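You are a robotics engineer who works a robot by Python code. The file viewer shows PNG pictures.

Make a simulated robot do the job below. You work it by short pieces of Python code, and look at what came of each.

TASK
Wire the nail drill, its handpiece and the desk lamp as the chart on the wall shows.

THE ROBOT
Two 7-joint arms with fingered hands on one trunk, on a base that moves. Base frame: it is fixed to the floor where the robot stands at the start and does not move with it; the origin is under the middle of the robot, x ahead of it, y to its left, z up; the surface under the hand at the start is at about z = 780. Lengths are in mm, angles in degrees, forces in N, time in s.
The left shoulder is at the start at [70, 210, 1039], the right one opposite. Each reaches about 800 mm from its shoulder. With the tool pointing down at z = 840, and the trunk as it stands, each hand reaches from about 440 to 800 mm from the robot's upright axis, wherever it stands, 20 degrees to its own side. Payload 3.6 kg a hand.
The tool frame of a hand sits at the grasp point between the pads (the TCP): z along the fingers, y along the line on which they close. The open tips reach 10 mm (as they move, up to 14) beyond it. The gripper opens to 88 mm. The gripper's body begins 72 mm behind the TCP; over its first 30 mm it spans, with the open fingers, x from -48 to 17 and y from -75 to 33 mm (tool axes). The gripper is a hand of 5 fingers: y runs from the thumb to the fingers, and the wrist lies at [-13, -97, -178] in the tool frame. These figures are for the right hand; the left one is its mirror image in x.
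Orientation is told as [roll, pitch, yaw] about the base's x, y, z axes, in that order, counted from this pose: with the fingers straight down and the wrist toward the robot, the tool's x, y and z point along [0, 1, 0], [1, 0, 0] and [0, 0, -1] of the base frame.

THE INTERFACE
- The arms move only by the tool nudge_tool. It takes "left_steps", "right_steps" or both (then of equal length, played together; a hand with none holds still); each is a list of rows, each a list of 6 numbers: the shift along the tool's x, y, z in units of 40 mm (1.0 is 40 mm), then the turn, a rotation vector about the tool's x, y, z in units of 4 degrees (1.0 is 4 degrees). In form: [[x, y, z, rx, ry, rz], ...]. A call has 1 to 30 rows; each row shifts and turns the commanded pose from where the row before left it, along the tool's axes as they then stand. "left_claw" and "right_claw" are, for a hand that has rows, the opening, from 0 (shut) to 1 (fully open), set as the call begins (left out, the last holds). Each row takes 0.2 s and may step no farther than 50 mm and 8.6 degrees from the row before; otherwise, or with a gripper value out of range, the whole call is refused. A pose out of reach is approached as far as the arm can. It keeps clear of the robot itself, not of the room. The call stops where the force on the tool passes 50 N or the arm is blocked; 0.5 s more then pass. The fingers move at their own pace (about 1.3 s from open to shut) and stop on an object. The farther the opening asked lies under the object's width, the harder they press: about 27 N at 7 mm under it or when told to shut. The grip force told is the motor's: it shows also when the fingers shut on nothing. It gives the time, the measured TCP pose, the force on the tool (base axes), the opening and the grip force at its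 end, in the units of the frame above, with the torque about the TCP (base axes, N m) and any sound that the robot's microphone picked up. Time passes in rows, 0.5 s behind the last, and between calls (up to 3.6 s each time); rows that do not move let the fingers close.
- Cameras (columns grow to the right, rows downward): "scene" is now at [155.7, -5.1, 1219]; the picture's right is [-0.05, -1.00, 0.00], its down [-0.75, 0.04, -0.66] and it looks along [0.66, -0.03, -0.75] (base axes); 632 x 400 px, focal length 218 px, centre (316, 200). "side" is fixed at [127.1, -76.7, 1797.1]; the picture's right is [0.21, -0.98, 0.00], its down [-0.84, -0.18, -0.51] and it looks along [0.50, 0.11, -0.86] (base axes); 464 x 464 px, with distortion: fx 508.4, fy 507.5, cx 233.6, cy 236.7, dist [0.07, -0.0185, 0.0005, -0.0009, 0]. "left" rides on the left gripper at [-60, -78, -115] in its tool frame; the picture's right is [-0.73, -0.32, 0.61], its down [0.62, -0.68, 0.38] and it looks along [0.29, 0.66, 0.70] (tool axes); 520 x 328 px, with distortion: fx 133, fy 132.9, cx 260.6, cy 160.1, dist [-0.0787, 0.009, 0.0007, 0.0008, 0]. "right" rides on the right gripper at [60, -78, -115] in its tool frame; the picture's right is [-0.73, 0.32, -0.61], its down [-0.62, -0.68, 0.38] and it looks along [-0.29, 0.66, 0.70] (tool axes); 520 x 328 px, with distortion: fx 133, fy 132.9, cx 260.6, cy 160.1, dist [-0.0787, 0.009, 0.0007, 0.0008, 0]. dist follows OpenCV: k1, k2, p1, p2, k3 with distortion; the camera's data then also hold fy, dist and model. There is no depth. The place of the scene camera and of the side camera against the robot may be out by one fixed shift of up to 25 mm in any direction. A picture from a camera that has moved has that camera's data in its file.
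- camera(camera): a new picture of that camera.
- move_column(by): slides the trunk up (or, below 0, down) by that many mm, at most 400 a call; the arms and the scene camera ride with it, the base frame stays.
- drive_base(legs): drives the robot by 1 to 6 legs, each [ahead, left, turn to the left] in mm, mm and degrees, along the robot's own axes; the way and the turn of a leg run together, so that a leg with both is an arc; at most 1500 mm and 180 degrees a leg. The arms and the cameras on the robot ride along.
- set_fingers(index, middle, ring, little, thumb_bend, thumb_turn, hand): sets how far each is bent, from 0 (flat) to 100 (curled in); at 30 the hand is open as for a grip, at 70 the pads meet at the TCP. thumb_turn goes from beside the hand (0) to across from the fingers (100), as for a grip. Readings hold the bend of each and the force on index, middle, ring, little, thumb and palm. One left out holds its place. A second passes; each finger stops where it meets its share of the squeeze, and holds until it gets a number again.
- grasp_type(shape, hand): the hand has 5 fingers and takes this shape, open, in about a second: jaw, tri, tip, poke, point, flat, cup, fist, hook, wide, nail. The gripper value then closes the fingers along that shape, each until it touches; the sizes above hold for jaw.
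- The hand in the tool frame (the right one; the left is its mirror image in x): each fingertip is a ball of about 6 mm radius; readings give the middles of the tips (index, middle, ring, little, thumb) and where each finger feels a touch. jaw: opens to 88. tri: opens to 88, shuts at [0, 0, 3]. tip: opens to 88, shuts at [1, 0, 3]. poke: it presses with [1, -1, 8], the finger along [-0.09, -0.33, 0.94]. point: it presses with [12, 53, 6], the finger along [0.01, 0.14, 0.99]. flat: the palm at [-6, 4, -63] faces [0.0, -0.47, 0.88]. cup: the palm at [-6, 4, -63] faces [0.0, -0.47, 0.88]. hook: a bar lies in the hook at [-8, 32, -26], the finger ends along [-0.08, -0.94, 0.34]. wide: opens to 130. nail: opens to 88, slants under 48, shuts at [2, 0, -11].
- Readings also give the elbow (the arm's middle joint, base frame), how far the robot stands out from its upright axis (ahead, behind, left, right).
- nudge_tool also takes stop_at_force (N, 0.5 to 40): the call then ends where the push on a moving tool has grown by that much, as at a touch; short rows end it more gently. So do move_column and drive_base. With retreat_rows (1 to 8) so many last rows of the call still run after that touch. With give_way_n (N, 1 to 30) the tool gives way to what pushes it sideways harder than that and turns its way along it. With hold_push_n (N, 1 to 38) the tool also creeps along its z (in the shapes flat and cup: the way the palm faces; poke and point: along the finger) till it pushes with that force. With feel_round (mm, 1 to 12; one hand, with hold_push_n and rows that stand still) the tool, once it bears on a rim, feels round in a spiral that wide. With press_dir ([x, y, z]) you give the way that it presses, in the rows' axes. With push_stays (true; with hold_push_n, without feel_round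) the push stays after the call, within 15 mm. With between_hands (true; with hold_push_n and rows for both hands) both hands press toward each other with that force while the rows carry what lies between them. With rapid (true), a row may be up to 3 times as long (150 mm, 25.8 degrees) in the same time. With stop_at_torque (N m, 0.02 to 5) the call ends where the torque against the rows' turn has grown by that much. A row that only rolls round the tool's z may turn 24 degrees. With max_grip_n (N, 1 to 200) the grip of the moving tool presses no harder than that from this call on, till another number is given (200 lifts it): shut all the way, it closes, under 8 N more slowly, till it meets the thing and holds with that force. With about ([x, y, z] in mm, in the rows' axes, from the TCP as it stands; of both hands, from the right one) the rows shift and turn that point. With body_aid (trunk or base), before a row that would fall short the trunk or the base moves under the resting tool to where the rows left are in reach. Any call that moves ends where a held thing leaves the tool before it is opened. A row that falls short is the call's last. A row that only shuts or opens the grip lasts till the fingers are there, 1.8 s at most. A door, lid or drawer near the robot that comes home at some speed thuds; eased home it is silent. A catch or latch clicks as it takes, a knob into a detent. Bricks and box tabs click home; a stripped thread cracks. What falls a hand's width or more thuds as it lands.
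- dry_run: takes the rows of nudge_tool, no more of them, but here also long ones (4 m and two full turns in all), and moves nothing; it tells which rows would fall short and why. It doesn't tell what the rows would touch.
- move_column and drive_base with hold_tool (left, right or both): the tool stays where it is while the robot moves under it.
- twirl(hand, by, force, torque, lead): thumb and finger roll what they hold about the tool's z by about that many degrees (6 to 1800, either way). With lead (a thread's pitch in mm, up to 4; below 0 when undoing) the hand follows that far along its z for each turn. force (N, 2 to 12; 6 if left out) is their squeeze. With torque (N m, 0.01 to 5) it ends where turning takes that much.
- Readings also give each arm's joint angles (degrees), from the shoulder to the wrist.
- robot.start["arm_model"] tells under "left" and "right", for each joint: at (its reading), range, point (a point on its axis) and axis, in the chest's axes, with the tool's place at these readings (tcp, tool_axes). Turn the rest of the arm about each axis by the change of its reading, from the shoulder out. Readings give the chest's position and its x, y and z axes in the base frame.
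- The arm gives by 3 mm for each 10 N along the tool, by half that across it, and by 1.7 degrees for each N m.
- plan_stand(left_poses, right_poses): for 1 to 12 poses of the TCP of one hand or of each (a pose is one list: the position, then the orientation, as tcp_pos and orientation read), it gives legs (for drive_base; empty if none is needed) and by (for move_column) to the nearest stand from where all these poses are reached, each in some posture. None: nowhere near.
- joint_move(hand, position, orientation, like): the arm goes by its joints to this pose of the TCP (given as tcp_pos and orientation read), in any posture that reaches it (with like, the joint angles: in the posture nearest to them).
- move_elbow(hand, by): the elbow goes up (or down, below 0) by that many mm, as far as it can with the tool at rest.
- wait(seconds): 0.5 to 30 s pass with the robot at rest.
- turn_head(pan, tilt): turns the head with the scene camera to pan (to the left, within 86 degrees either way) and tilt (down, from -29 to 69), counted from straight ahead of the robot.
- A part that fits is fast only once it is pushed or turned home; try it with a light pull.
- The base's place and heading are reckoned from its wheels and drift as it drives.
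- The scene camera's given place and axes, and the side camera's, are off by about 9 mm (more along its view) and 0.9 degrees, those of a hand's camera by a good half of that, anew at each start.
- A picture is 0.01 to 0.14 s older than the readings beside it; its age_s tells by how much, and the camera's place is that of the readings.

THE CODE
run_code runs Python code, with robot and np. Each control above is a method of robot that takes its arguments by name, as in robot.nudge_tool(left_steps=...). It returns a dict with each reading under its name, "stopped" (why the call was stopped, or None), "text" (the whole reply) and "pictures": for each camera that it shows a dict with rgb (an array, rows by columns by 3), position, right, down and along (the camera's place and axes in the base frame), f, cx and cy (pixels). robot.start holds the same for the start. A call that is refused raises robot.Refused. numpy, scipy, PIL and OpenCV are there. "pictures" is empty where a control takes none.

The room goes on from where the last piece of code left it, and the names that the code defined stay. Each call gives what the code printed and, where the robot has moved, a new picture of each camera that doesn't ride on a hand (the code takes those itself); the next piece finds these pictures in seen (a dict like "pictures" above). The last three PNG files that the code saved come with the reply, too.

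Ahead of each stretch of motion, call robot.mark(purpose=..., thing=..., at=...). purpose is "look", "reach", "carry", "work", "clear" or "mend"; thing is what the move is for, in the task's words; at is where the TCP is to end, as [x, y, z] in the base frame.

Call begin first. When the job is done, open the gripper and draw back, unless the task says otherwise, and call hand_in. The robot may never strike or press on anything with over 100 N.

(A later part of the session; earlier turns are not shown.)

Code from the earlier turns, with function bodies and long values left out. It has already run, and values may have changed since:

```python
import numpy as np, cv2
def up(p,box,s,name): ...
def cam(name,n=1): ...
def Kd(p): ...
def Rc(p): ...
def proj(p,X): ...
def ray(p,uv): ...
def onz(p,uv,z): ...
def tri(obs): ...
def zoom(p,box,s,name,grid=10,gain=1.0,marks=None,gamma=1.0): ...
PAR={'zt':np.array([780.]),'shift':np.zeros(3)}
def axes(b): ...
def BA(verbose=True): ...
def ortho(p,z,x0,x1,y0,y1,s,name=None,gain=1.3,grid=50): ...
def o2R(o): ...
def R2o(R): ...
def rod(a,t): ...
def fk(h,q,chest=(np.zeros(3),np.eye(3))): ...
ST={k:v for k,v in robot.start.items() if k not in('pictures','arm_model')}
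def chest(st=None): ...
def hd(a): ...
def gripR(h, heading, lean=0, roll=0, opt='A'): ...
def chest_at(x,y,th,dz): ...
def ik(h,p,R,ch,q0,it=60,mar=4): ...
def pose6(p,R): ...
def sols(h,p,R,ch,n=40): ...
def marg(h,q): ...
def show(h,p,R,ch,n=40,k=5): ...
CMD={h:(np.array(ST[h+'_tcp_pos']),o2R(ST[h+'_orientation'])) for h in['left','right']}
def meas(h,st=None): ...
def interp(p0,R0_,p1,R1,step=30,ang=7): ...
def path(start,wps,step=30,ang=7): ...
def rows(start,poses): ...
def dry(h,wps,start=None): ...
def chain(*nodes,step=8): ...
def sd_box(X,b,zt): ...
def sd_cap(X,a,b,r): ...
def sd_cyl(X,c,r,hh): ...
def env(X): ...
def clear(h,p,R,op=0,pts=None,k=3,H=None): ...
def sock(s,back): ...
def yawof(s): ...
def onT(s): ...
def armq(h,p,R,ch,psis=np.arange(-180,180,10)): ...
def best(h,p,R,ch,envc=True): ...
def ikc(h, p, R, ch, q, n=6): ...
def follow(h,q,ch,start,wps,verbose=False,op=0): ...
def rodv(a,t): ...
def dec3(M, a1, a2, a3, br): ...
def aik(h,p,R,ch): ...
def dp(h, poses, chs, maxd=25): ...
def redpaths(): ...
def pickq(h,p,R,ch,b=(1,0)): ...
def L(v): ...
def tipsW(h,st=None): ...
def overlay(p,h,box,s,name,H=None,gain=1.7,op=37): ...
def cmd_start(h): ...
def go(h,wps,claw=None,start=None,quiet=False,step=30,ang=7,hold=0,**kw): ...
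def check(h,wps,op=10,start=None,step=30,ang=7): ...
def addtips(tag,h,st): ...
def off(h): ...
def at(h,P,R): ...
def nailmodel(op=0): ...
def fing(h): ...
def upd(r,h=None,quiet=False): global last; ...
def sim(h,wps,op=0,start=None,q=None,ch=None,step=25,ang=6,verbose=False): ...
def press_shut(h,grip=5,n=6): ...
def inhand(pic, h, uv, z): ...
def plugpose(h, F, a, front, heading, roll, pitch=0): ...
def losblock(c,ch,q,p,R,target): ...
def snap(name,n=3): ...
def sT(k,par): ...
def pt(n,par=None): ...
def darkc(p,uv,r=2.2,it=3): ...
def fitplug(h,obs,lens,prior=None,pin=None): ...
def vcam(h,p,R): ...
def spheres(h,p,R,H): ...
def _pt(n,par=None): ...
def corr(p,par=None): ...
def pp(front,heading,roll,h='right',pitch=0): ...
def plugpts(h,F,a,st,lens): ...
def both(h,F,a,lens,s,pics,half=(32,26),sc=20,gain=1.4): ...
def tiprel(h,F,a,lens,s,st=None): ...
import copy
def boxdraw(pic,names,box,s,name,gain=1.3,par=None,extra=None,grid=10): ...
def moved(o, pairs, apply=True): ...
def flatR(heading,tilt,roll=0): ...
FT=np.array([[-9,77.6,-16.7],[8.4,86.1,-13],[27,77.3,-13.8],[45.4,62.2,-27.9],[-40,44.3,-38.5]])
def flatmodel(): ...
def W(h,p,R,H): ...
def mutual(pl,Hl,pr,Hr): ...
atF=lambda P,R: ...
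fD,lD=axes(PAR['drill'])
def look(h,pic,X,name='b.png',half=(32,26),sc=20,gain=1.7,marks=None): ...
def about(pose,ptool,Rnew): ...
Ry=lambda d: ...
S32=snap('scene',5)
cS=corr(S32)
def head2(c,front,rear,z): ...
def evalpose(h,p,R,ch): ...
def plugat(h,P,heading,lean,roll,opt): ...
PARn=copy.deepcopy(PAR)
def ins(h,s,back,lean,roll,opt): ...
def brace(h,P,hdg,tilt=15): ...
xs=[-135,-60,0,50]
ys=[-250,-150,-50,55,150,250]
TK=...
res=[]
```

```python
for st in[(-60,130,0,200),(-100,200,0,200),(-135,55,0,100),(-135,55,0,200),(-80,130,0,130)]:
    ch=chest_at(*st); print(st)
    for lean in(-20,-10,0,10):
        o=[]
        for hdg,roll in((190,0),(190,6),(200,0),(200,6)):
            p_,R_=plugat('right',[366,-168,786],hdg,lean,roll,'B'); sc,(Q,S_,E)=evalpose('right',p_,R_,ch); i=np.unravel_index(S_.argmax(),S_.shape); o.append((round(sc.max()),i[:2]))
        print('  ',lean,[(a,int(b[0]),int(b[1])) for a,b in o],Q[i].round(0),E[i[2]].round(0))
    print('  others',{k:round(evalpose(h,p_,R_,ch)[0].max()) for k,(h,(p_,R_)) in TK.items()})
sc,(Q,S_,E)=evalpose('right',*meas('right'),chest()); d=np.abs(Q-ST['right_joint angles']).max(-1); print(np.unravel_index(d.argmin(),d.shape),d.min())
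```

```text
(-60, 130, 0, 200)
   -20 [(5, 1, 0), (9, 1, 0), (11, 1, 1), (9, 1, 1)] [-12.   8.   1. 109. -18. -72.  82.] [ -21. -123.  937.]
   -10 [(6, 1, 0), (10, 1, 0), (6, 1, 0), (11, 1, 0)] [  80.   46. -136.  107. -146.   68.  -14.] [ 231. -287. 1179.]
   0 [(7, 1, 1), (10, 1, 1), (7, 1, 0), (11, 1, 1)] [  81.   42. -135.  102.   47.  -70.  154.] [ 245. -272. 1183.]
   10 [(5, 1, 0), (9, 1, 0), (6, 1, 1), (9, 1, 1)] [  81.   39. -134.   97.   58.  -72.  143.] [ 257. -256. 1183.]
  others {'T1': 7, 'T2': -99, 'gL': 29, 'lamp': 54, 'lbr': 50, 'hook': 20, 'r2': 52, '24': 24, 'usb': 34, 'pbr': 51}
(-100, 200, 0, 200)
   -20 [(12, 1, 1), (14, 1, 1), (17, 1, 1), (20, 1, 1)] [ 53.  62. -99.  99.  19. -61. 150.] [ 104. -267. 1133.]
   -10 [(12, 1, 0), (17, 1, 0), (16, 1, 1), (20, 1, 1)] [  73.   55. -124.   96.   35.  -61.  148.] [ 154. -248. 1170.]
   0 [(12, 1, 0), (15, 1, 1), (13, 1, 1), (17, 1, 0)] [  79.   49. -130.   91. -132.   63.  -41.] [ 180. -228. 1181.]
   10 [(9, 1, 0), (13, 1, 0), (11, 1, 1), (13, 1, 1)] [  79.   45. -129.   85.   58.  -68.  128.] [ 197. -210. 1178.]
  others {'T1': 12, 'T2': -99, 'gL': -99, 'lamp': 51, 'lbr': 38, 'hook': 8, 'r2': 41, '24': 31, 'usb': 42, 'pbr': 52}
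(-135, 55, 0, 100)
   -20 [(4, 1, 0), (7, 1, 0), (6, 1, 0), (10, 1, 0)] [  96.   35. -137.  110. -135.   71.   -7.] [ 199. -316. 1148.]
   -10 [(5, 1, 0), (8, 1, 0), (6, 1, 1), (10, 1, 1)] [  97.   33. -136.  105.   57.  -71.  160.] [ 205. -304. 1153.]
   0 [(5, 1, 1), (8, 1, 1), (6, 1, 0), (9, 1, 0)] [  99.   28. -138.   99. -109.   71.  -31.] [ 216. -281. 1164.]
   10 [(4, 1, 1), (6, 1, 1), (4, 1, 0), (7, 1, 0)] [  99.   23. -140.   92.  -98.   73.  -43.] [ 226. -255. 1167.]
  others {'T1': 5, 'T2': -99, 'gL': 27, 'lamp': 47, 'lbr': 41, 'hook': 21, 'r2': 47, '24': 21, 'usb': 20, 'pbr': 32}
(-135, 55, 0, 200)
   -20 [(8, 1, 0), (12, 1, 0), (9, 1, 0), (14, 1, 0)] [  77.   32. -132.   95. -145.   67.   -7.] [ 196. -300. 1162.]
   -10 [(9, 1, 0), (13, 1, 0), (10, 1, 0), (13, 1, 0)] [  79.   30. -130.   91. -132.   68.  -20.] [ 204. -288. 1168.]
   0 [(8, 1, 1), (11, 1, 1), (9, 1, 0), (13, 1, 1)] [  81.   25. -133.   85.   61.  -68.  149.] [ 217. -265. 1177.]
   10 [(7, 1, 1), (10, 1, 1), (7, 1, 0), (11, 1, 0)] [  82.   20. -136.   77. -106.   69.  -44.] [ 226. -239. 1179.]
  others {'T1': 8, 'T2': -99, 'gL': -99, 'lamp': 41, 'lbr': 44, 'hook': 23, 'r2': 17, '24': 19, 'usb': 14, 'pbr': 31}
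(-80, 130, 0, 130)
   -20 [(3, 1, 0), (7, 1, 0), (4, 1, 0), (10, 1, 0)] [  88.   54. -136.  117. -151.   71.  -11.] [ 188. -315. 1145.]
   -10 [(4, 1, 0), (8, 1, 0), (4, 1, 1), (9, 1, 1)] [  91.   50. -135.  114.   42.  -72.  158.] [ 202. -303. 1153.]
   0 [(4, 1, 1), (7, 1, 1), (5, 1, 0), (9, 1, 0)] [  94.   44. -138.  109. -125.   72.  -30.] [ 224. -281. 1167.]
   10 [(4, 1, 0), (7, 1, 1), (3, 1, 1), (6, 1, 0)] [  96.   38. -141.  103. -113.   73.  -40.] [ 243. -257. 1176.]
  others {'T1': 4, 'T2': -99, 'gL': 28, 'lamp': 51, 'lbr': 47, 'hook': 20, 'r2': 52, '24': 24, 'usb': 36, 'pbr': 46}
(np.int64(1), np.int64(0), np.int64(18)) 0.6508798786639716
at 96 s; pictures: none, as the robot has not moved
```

```python
print([onz(cS,u,0).round(0) for u in[(251,340),(266,336),(386,305),(397,301)]])
for z in(250,300,400): print(z,[onz(cS,u,z).round(0)[:2].tolist() for u in[(290,368),(345,367),(258,388),(372,388)]])
zoom(S32,(180,270,420,400),5,'a.png',grid=20,gain=1.2)
TK['T2']=('right',plugat('right',[575,-70,790],-20,20,0,'B')); TK['T1']=('right',plugat('right',[366,-168,786],190,0,3,'B'))
for st in[(-80,130,0,170),(-80,130,10,170),(-80,130,10,200),(-80,100,10,200),(-90,150,10,200),(-70,100,5,200)]:
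    ch=chest_at(*st); print(st,{k:round(evalpose(h,p_,R_,ch)[0][1,0]) for k,(h,(p_,R_)) in TK.items()})
    ps=path(TK['T1'][1],[plugat('right',[400,-170,840],220,0,3,'B'),plugat('right',[520,-140,840],280,5,0,'B'),plugat('right',[570,-75,810],335,18,0,'B')],20,6); v,qs=dp('right',ps,ch); print('   ',round(v),qs[[0,len(qs)//2,-1]].round(0).tolist())
```

```text
[array([229., 360.,   0.]), array([242., 284.,   0.]), array([ 355., -378.,    0.]), array([ 372., -447.,    0.])]
250 [[90.0, 136.0], [80.0, -78.0], [37.0, 254.0], [13.0, -169.0]]
300 [[87.0, 132.0], [78.0, -72.0], [37.0, 244.0], [14.0, -159.0]]
400 [[82.0, 124.0], [74.0, -60.0], [37.0, 224.0], [16.0, -139.0]]
(-80, 130, 0, 170) {'T1': 7, 'T2': 42, 'gL': 29, 'lamp': 51, 'lbr': 31, 'hook': 20, 'r2': 26, '24': 13, 'usb': 11, 'pbr': 48}
    5 [[88.0, 40.0, -136.0, 102.0, 54.0, -74.0, 154.0], [70.0, 52.0, -99.0, 90.0, 38.0, -46.0, 65.0], [56.0, 31.0, -70.0, 53.0, 90.0, -38.0, -66.0]]
(-80, 130, 10, 170) {'T1': 6, 'T2': 55, 'gL': 29, 'lamp': 48, 'lbr': 37, 'hook': 9, 'r2': 23, '24': 8, 'usb': 6, 'pbr': 44}
    3 [[88.0, 56.0, -138.0, 110.0, 49.0, -75.0, 157.0], [80.0, 66.0, -116.0, 98.0, 34.0, -42.0, 78.0], [50.0, 49.0, -68.0, 66.0, 89.0, -34.0, -58.0]]
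(-80, 130, 10, 200) {'T1': 9, 'T2': 50, 'gL': 29, 'lamp': 52, 'lbr': 35, 'hook': 9, 'r2': 27, '24': 6, 'usb': 6, 'pbr': 44}
    6 [[84.0, 52.0, -139.0, 105.0, 49.0, -71.0, 160.0], [83.0, 61.0, -126.0, 94.0, 28.0, -37.0, 88.0], [45.0, 44.0, -63.0, 60.0, 90.0, -34.0, -64.0]]
(-80, 100, 10, 200) {'T1': 8, 'T2': 52, 'gL': 29, 'lamp': 52, 'lbr': 39, 'hook': 14, 'r2': 20, '24': 7, 'usb': 4, 'pbr': 41}
    5 [[85.0, 46.0, -140.0, 105.0, 52.0, -72.0, 164.0], [80.0, 58.0, -121.0, 96.0, 28.0, -42.0, 88.0], [52.0, 44.0, -76.0, 62.0, 91.0, -28.0, -56.0]]
(-90, 150, 10, 200) {'T1': 10, 'T2': 44, 'gL': 30, 'lamp': 55, 'lbr': 30, 'hook': 5, 'r2': 35, '24': 6, 'usb': 10, 'pbr': 45}
    7 [[84.0, 54.0, -138.0, 102.0, 48.0, -70.0, 156.0], [82.0, 62.0, -125.0, 91.0, 31.0, -34.0, 83.0], [79.0, 40.0, -135.0, 55.0, 8.0, 18.0, 62.0]]
(-70, 100, 5, 200) {'T1': 7, 'T2': 49, 'gL': 29, 'lamp': 52, 'lbr': 41, 'hook': 19, 'r2': 19, '24': 8, 'usb': 4, 'pbr': 44}
    5 [[85.0, 39.0, -140.0, 103.0, 53.0, -72.0, 163.0], [88.0, 48.0, -134.0, 94.0, 29.0, -39.0, 96.0], [82.0, 30.0, -138.0, 59.0, 10.0, 11.0, 65.0]]
at 96 s; pictures: a.png
```

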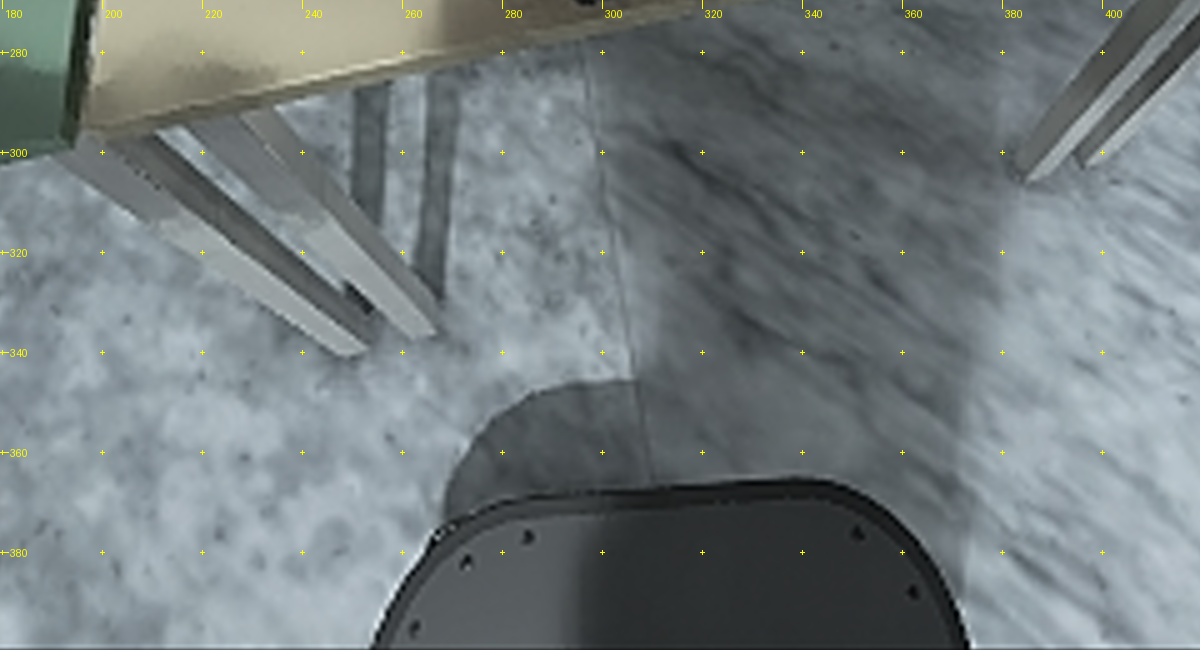

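```python
D33=snap('side',4); zoom(D33,(125,325,245,400),10,'a.png',grid=5,gain=1.3)
pR,RR=meas('right'); CMD['right']=(pR,RR); CMD['left']=meas('left'); pL,RL=CMD['left']
R2=o2R([0,30,-85])
wr=[(pR+fD*1.0,RR,1,5),(pR+fD*1.0,RR),(pR-RR[:,2]*25-fD*2,RR,9,5),(pR-RR[:,2]*60-fD*10+[0,0,10],RR,25,5),([265,-60,895],R2,40,5),([300,-200,900],R2,40,5)]
Rh=flatR(6,60,4); back=lambda d,z,y=0: np.r_[(pt('drill.tBL')+pt('drill.tBR'))[:2]/2,z]+fD*d+lD*y
wl=[(pL+[0,0,30],RL,15,5),atF([415,95,912],flatR(-45,30,4))+(30,7),atF(back(28,900,3),Rh)+(30,7),atF(back(28,846,3),Rh)+(14,7)]
Pr=path(CMD['right'],wr); Pl=path(CMD['left'],wl); print(len(Pr),len(Pl))
print((FT@Rh.T+wl[-1][0]).round(0).tolist())
print(min(clear('left',p_,R_,0,None,2,flatmodel()) for p_,R_ in Pl[3:]),clear('left',*Pl[-1],0,None,4,flatmodel()))
print([clear('right',p_,R_,6,None,1)[0][0] for p_,R_ in Pr])
print(mutual(Pl[-1],flatmodel(),Pr[-1],nailmodel()))
sim('right',[w[:2] for w in wr]); sim('left',[w[:2] for w in wl])
print(robot.dry_run(right_steps=rows(CMD['right'],Pr))['text']); print(robot.dry_run(left_steps=rows(CMD['left'],Pl))['text'])
```

```text
15 20
[[446.0, 46.0, 853.0], [450.0, 63.0, 846.0], [443.0, 82.0, 852.0], [436.0, 99.0, 873.0], [431.0, 13.0, 888.0]]
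[(10, 'drill', 'index'), (24, 'lamp', 'middle')] [(10, 'drill', 'index'), (24, 'lamp', 'middle'), (32, 'head', 'flange'), (42, 'knob', 'index')]
[8, 8, 9, 11, 12, 21, 31, 35, 40, 47, 63, 73, 91, 116, 140]
(128, 'cam', 'cam')
sim clearance (8, 'drill', 'index', [280.0, 104.0, 813.0]) margin (4, [113.0, 60.0, -126.0, 118.0, -92.0, 77.0, -40.0]) end [ 113.   60. -126.  118.  -92.   77.  -40.]
sim clearance (-2, 'knob', 'index', [371.0, 50.0, 880.0]) margin (2, [63.0, 39.0, -66.0, 114.0, 58.0, -79.0, 30.0]) end [  95.   13. -108.   81.   92.  -74.   70.]
every row is in reach
right fingertips at the last pose, as now bent (base frame): [[306.0, -212.0, 904.0], [295.0, -224.0, 944.0], [282.0, -226.0, 949.0], [272.0, -228.0, 953.0], [300.0, -197.0, 915.0]]
left hand would fall short: row 10, 11, 12, 13, 14, 15, 16, 17, 18, 19, 20 (row 10: the arm would meet the other arm; short by 13.0 mm and 7.0 degrees; another posture of the arm reaches the last pose; with body_aid the robot looks for a place from which the rows are in reach)
left fingertips at the last pose, as now bent (base frame): [[451.0, 45.0, 839.0], [455.0, 64.0, 833.0], [450.0, 83.0, 841.0], [440.0, 99.0, 861.0], [433.0, 17.0, 871.0]]
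at 96 s; pictures: scene, side, a.png
```

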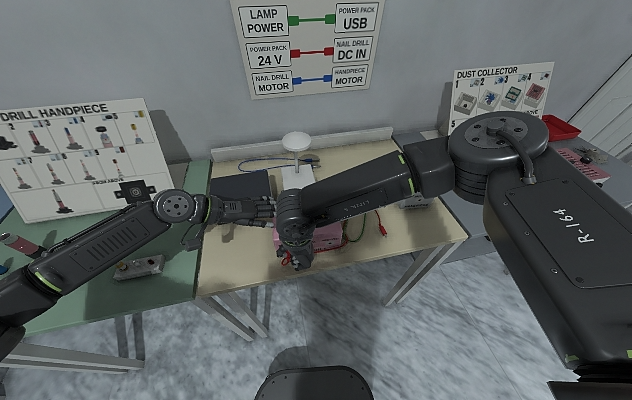

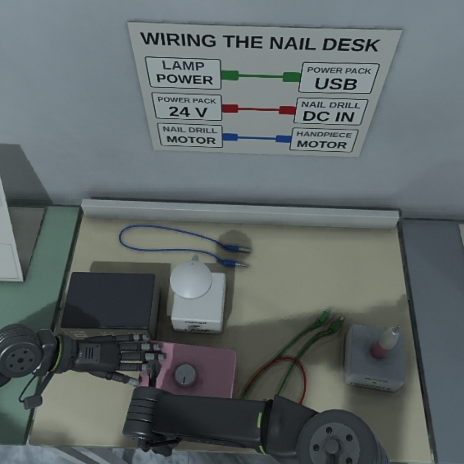

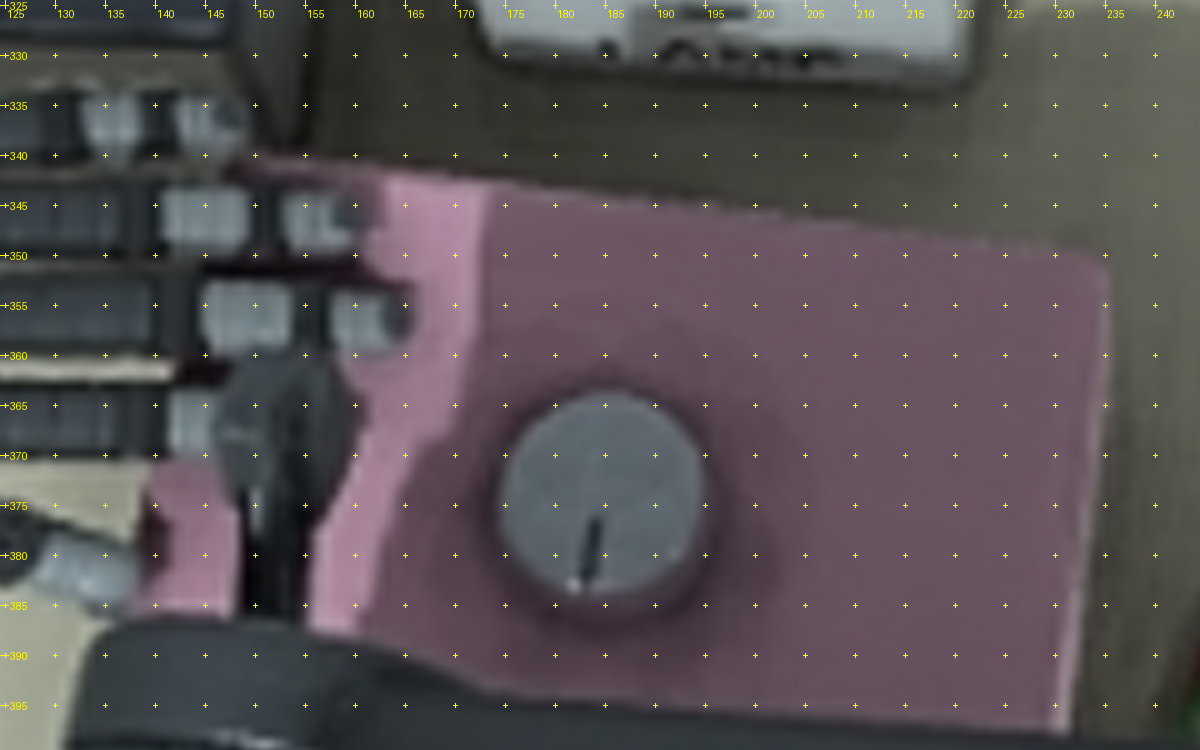

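```python
def jsim(h,qa,qb,H=None,other=None,n=15):
    for t in np.linspace(0,1,n):
        q=np.array(qa)*(1-t)+np.array(qb)*t; p_,R_,pts,_=fk(h,q,chest())
        print(p_.round(0),clear(h,p_,R_,6,pts,1,H)[0], '' if other is None else (mutual(other[0],other[1],(p_,R_),nailmodel(6)) if h=='right' else mutual((p_,R_),H,other[0],other[1])))
wr=[(pR+fD*1.0,RR,1,5),(pR+fD*1.0,RR),(pR-RR[:,2]*25-fD*2,RR,9,5),(pR-RR[:,2]*60-fD*10+[0,0,10],RR,25,5),([255,20,890],RR,40,5)]
qa=sim('right',[w[:2] for w in wr])
pw,Rw=plugat('right',[362,-175,870],190,0,16,'B'); sc,(Q,S_,E)=evalpose('right',pw,Rw,chest()); i=S_[1,1].argmax(); qb=Q[1,1,i]; print(sc.round(),qb.round(),pw,R2o(Rw))
jsim('right',qa,qb,other=(meas('left'),flatmodel()))
for roll in(0,3,5):
    p_,R_=plugat('right',[366,-168,786],190,0,roll,'B'); print(evalpose('right',p_,R_,chest())[0].round())
for lean in(15,25,35):
    p_,R_=plugat('right',[575,-70,790],-22,lean,0,'B'); print(evalpose('right',p_,R_,chest())[0].round())
```

```text
sim clearance (8, 'drill', 'index', [280.0, 104.0, 813.0]) margin (14, [103.0, 30.0, -115.0, 123.0, -90.0, 67.0, -0.0]) end [ 103.   30. -115.  123.  -90.   67.   -0.]
[[-0. -0.]
 [ 9.  9.]] [ 111.   36. -135.  105.   86.  -72.  144.] [ 358.99711827 -172.36673765  859.13774284] [ -0.  16. -80.]
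[255.  20. 890.] (52, 'drill', 'index') (114, 'thumb', 'thumb')
[238.  42. 894.] (72, 'drill', 'thumb') (108, 'thumb', 'thumb')
[231.  64. 904.] (78, 'drill', 'thumb') (101, 'thumb', 'thumb')
[237.  83. 917.] (78, 'drill', 'thumb') (93, 'thumb', 'thumb')
[254.  97. 931.] (77, 'drill', 'thumb') (86, 'thumb', 'thumb')
[280. 103. 941.] (75, 'knob', 'thumb') (80, 'thumb', 'thumb')
[312. 100. 946.] (63, 'knob', 'thumb') (74, 'thumb', 'index')
[347.  87. 946.] (55, 'knob', 'thumb') (75, 'index', 'index')
[379.  64. 940.] (44, 'head', 'little') (78, 'middle', 'index')
[405.  32. 928.] (24, 'head', 'index') (90, 'middle', 'index')
[422.  -7. 912.] (44, 'drill', 'thumb') (116, 'middle', 'thumb')
[426. -51. 895.] (38, 'drill', 'thumb') (144, 'middle', 'thumb')
[417. -96. 878.] (52, 'drill', 'thumb') (173, 'middle', 'thumb')
[ 394. -137.  865.] (71, 'hp', 'index') (204, 'middle', 'thumb')
[ 359. -172.  859.] (74, 'hp', 'index') (232, 'middle', 'cam')
[[-15. -15.]
 [  5.   5.]]
[[-13. -13.]
 [  7.   7.]]
[[-12. -12.]
 [  7.   7.]]
[[-99. -99.]
 [-99. -99.]]
[[-27. -27.]
 [ 37.  37.]]
[[-24. -24.]
 [ 44.  45.]]
at 96 s; pictures: none, as the robot has not moved
```

```python
R3_=o2R([0,42,-80])
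wr=[(pR+fD*1.0,RR,1,5),(pR+fD*1.0,RR),(pR-RR[:,2]*25-fD*2,RR,9,5),(pR-RR[:,2]*60-fD*10+[0,0,10],RR,25,5),([262,-70,890],R3_,40,5)]
qa=sim('right',[w[:2] for w in wr])
pw,Rw=plugat('right',[358,-190,890],190,0,24,'B'); sc,(Q,S_,E)=evalpose('right',pw,Rw,chest()); i=S_[1,1].argmax(); qb=Q[1,1,i]; print(sc.round(),qb.round(),pw,R2o(Rw))
jsim('right',qa,qb,other=(meas('left'),flatmodel()),n=12)
print(robot.dry_run(right_steps=rows(CMD['right'],path(CMD['right'],wr)))['text'])
```

```text
sim clearance (8, 'drill', 'index', [280.0, 104.0, 813.0]) margin (15, [99.0, 21.0, -114.0, 114.0, -91.0, 66.0, 1.0]) end [ 105.   49. -119.  125.  -89.   66.  -27.]
[[ 6.  6.]
 [11. 11.]] [ 114.   44. -134.  106.   91.  -70.  136.] [ 354.73987205 -185.90782183  879.67693633] [  0.  24. -80.]
[262. -70. 890.] (68, 'drill', 'thumb') (188, 'index', 'thumb')
[256. -27. 906.] (66, 'drill', 'index') (163, 'thumb', 'thumb')
[268.   5. 929.] (73, 'drill', 'index') (148, 'thumb', 'thumb')
[296.  24. 950.] (80, 'drill', 'index') (130, 'thumb', 'index')
[332.  27. 965.] (86, 'knob', 'index') (120, 'thumb', 'index')
[371.  14. 969.] (85, 'head', 'little') (125, 'index', 'index')
[405. -11. 963.] (57, 'head', 'index') (137, 'middle', 'index')
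[427. -45. 949.] (53, 'head', 'index') (164, 'middle', 'index')
[435. -85. 928.] (86, 'drill', 'thumb') (193, 'middle', 'thumb')
[ 425. -124.  906.] (96, 'drill', 'thumb') (213, 'middle', 'thumb')
[ 397. -159.  888.] (67, 'hp', 'index') (233, 'middle', 'thumb')
[ 355. -186.  880.] (81, 'hp', 'index') (254, 'middle', 'thumb')
every row is in reach
right fingertips at the last pose, as now bent (base frame): [[269.0, -82.0, 891.0], [261.0, -103.0, 928.0], [248.0, -108.0, 932.0], [238.0, -111.0, 937.0], [262.0, -70.0, 905.0]]
at 96 s; pictures: scene, side
```

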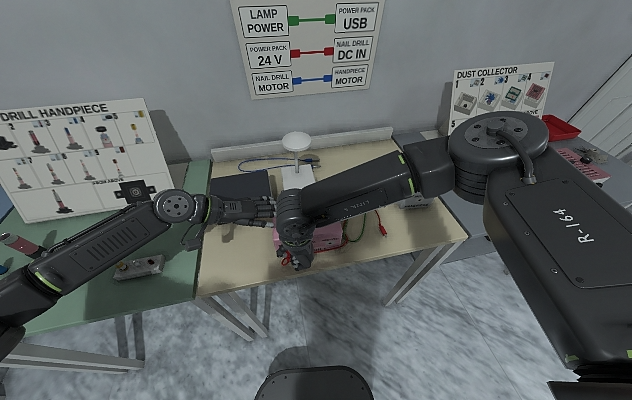

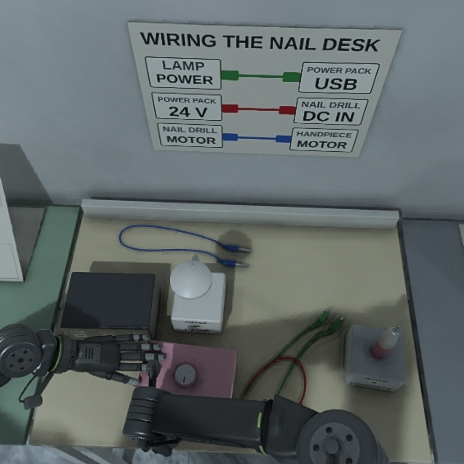

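```python
robot.mark(purpose='clear',thing='red plug in DC IN',at=L(wr[-1][0]))
r=go('right',wr,claw=0.26)
R34=snap('right',4); L34=snap('left',4); S34=snap('scene',4)
zoom(R34,(0,0,520,328),3,'a.png',grid=20,gain=1.4)
look('left',L34,pt('drill:dc'),'b.png',half=(45,35),sc=12)
c=corr(R34); u=proj(c,[[360,-65,784]])[0].astype(int); print(u); zoom(R34,(u[0]-50,u[1]-40,u[0]+50,u[1]+40),13,'c.png',grid=10,gain=2.0)
```

```text
t 99.1 stopped: None
  right [265.1, -68.6, 889.0] [-0.1, 41.9, -80.1] F [0.1, -0.1, 0.4] T [-0.02, 0.0, 0.0] open 23.5 grip 0.1 q [104.0, 49.0, -117.0, 124.0, -89.0, 67.0, -27.0]
  > right joints allow a turn about the tool's z of: [360.0, -200.0]
[210 125]
at 99 s; pictures: scene, side, a.png, b.png, c.png
```

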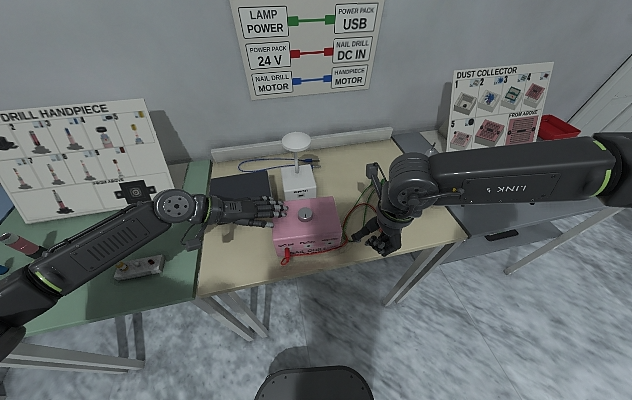

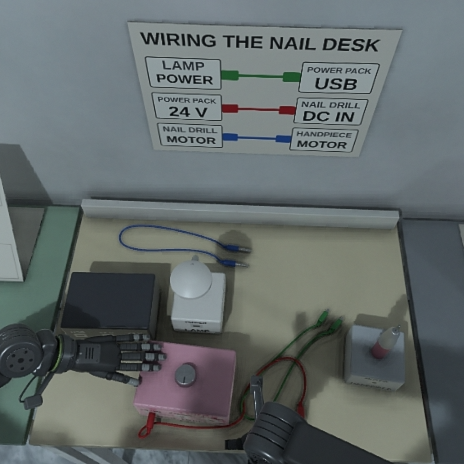

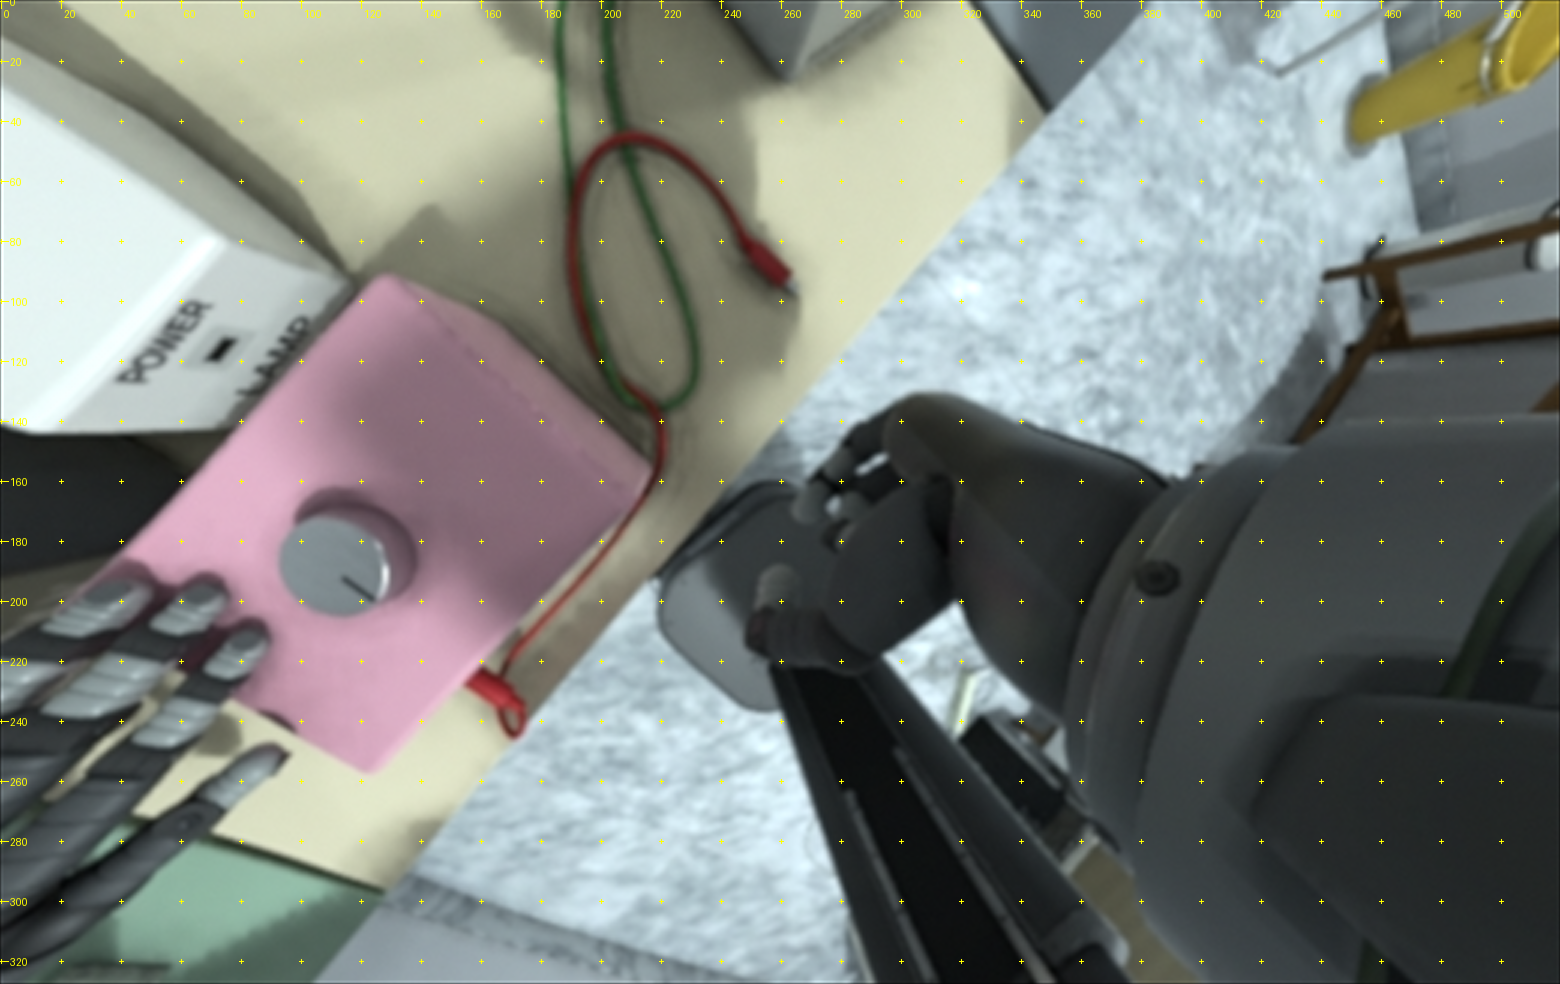

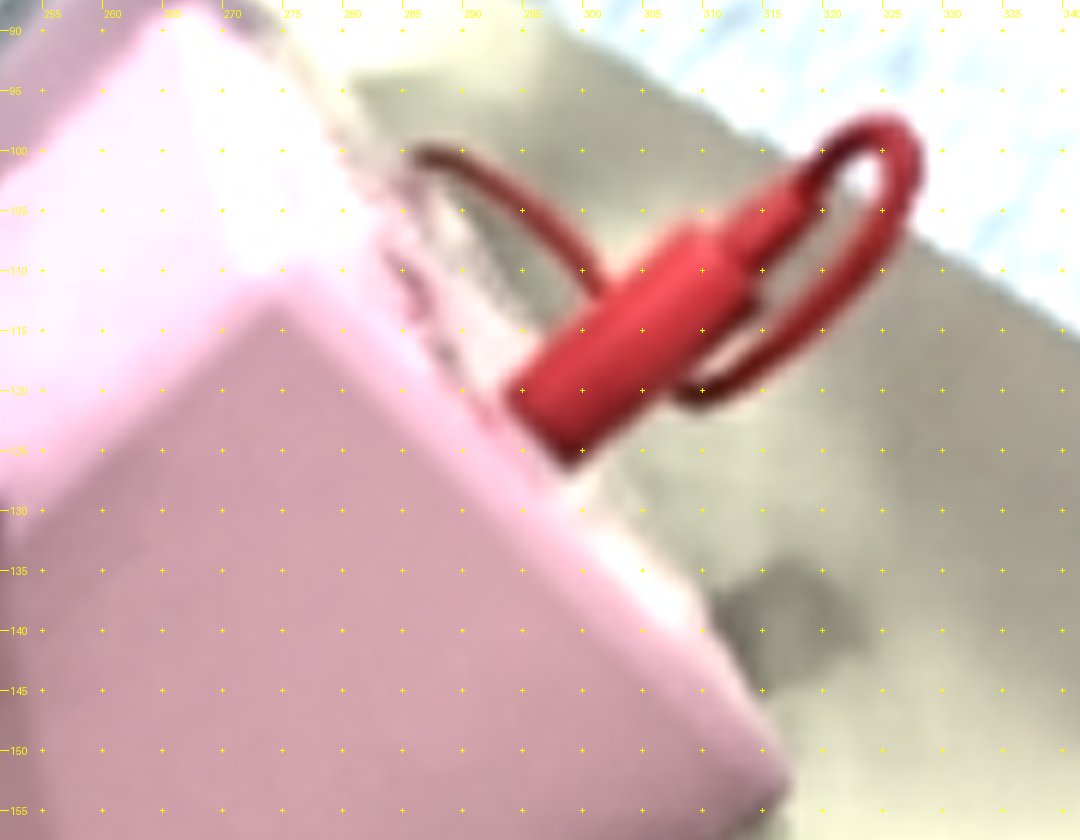

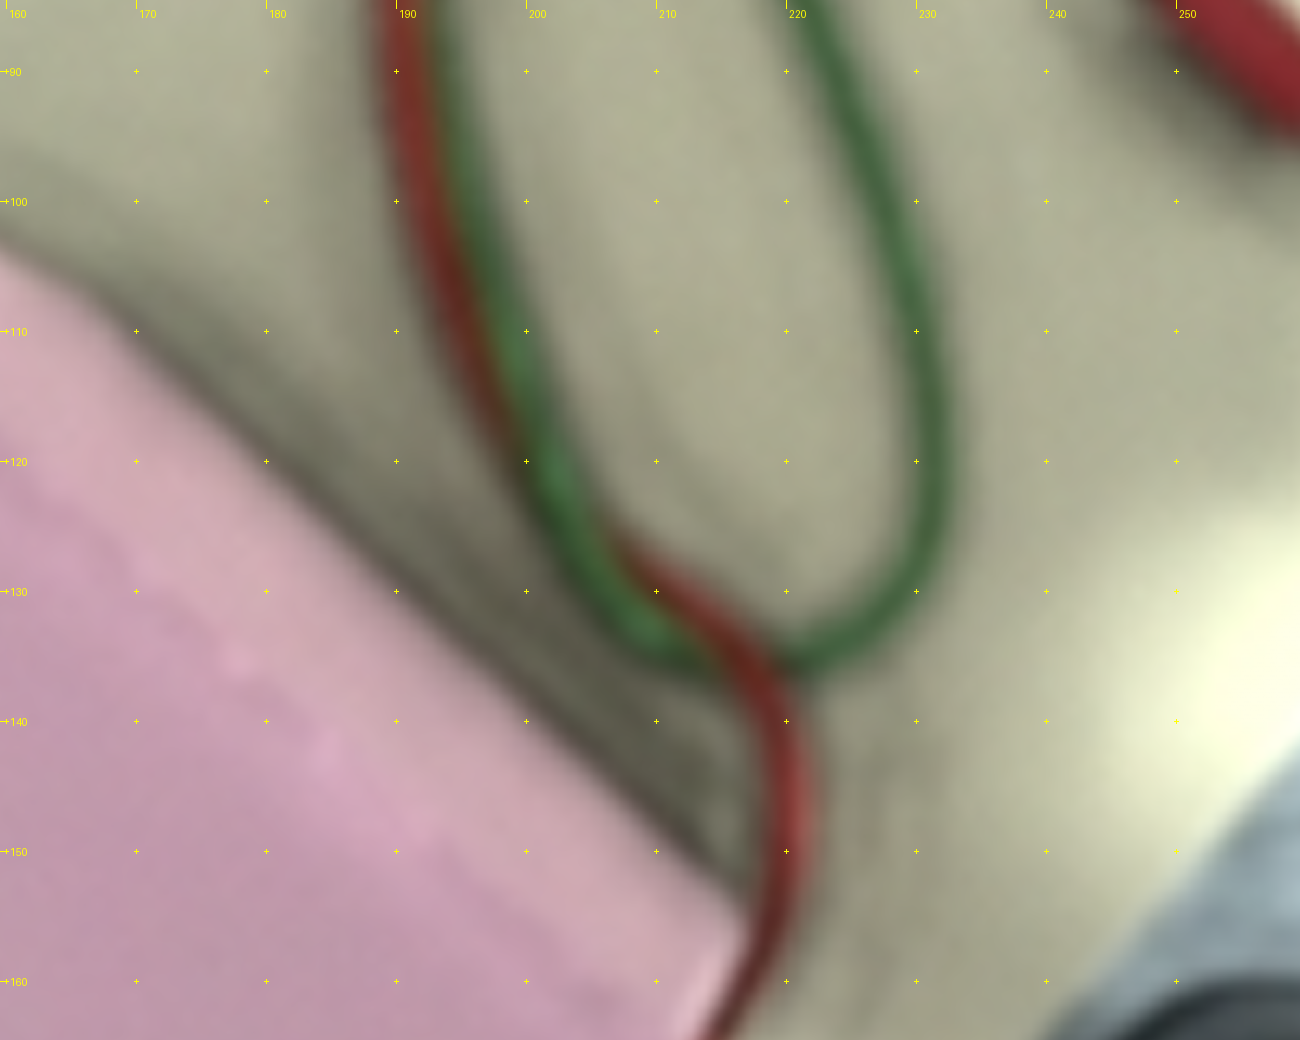

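```python
c=corr(R34); zoom(R34,(235,68,275,108),24,'c.png',grid=5,gain=1.6)
print('lamp socket pred',proj(c,[pt('lamp:pw')]).round(1),darkc(R34,(73.5,116),r=4))
robot.mark(purpose='reach',thing='free red plug',at=[364,-168,776])
r=upd(robot.joint_move(hand='right',position=L(pw),orientation=L(R2o(Rw)),like=L(qb)),'right'); CMD['right']=meas('right')
print(ST['left_contact_force'],ST['chest position'])
R35=snap('right',4); zoom(R35,(0,0,520,328),3,'a.png',grid=20,gain=1.4)
look('right',R35,[362,-168,786],'b.png',half=(24,20),sc=24)
```

```text
lamp socket pred [[ 71.6 115.8]] (np.float64(73.25), np.float64(116.15))
t 102.7 stopped: None
  right [354.5, -185.6, 879.8] [0.0, 24.1, -80.0] F [0.1, -0.2, -0.7] T [0.03, 0.0, 0.02] open 23.5 grip 0.1 q [114.0, 44.0, -134.0, 106.0, 91.0, -70.0, 136.0]
[-0.5, 1.6, 15.6] [-132.4, 52.4, 1139.2]
at 103 s; pictures: scene, side, c.png, a.png, b.png
```

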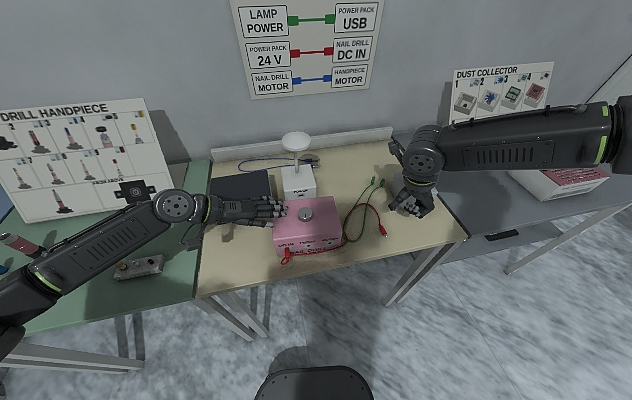

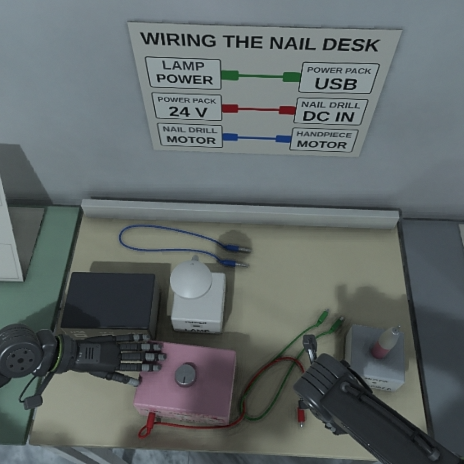

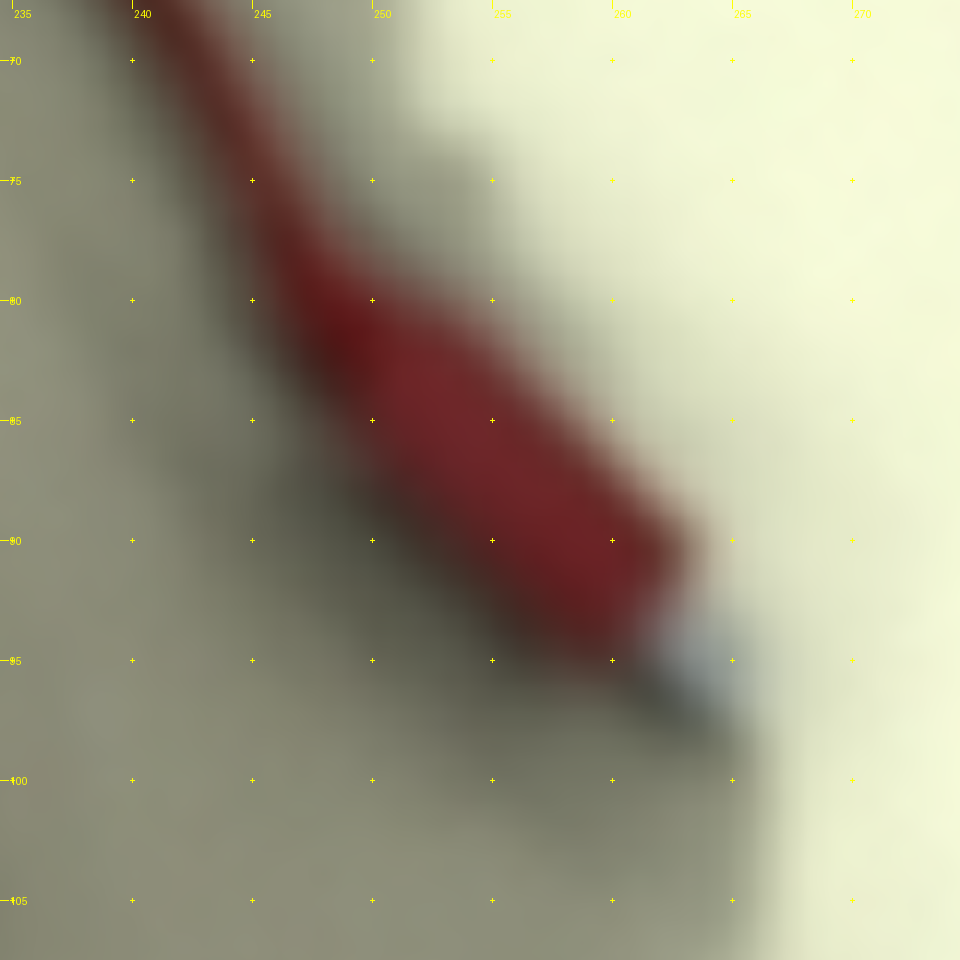

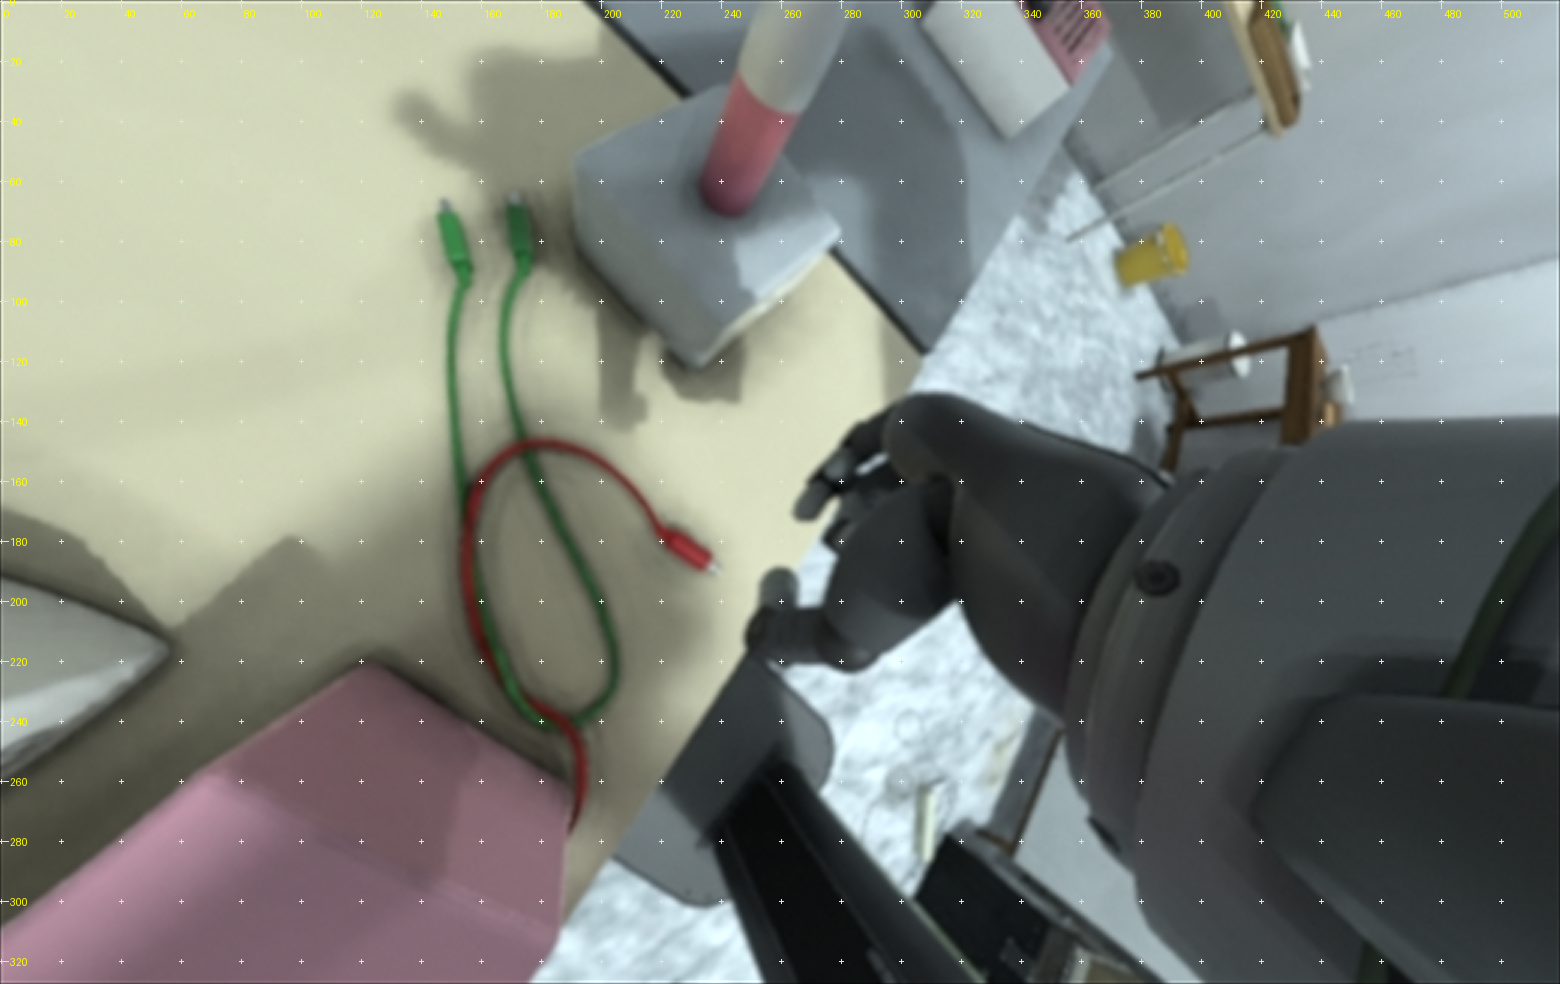

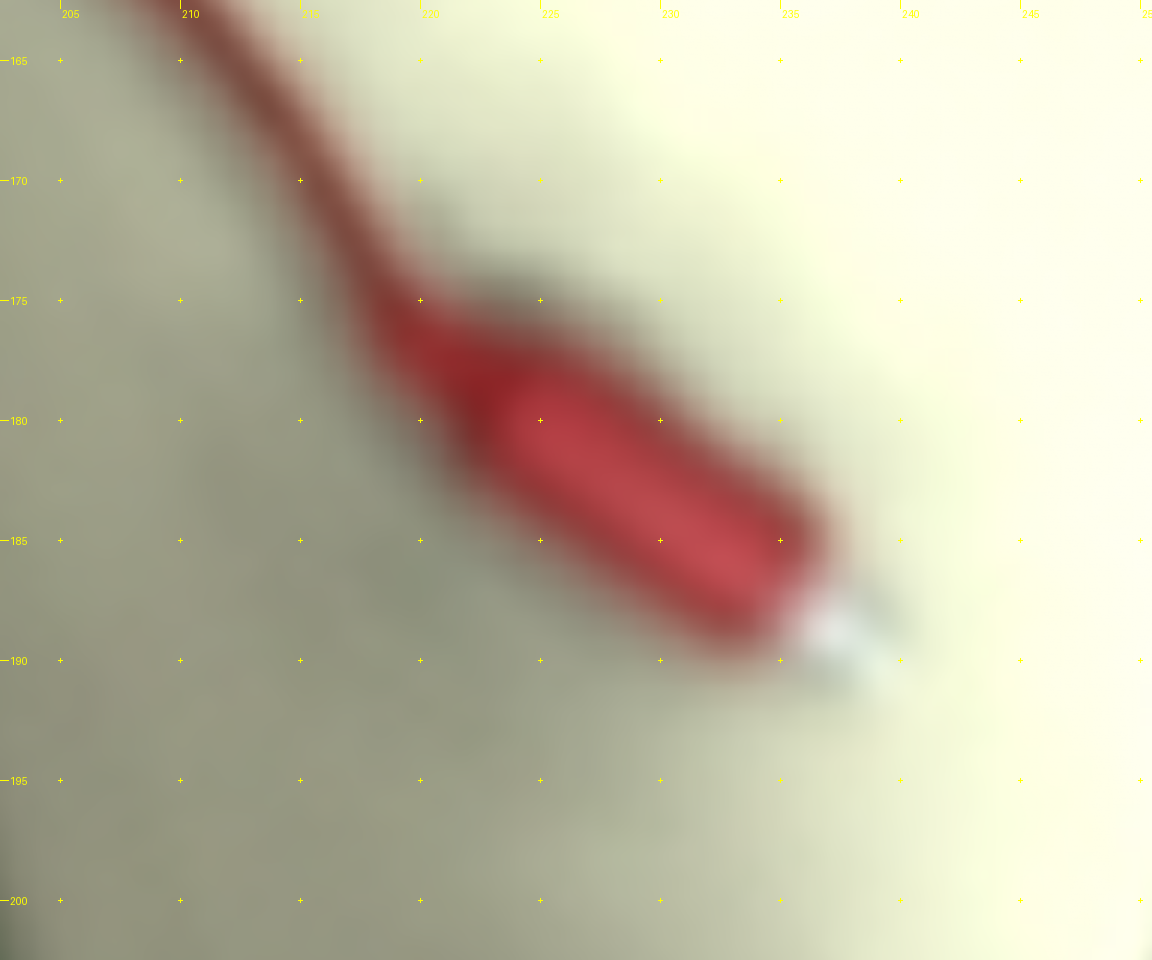

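```python
a5,b5=head2(corr(R35),(235.2,187.3),(223,179),785.7); a4,b4=head2(corr(R34),(261,92.6),(250,82.5),785.7)
zoom(R35,(135,58,190,105),22,'a.png',grid=5,gain=1.6)
def mkpick(h,front,heading,behind,lean,roll,opt,z=786): 
    P=np.r_[np.array(front)[:2],z]-hd(heading)*behind; return plugat(h,P,heading,lean,roll,opt)
pg,Rg=mkpick('right',a5,188,15,0,3,'B'); print(pg,R2o(Rg))
wps=[(pg+[0,0,25],Rg,25,5),(pg,Rg,12,5)]
print(robot.dry_run(right_steps=rows(CMD['right'],path(CMD['right'],wps)))['text'])
car=[(pg+[0,0,25],Rg),plugat('right',[420,-175,840],215,0,4,'B'),plugat('right',[520,-140,840],280,10,0,'B'),plugat('right',[570,-70,800],335,25,0,'B')]
print(robot.dry_run(right_steps=rows(CMD['right'],path(CMD['right'],[(pg,Rg,200,90)]+[c_+(40,10) for c_ in car])))['text'])
sim('right',wps+car,op=3)
```

```text
front [ 347.4 -172.9  785.7] rear [ 373.  -167.7  785.7] len 26.2 heading -168.5
front [ 350.8 -171.7  785.7] rear [ 375.5 -166.   785.7] len 25.4 heading -167.0
[ 359.6519969  -170.5829056   774.71548626] [  0.   3. -82.]
every row is in reach
right fingertips at the last pose, as now bent (base frame): [[364.0, -188.0, 785.0], [353.0, -171.0, 815.0], [338.0, -170.0, 821.0], [328.0, -171.0, 827.0], [359.0, -153.0, 788.0]]
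every row is in reach
right fingertips at the last pose, as now bent (base frame): [[578.0, -55.0, 800.0], [566.0, -72.0, 830.0], [574.0, -79.0, 841.0], [579.0, -82.0, 851.0], [563.0, -87.0, 801.0]]
sim clearance (29, 'hp', 'index', [406.0, -175.0, 823.0]) margin (2, [97.0, 16.0, -145.0, 64.0, 86.0, -9.0, 19.0]) end [  79.   19. -109.   46.  113.  -23.  -57.]
at 103 s; pictures: scene, side, a.png
```

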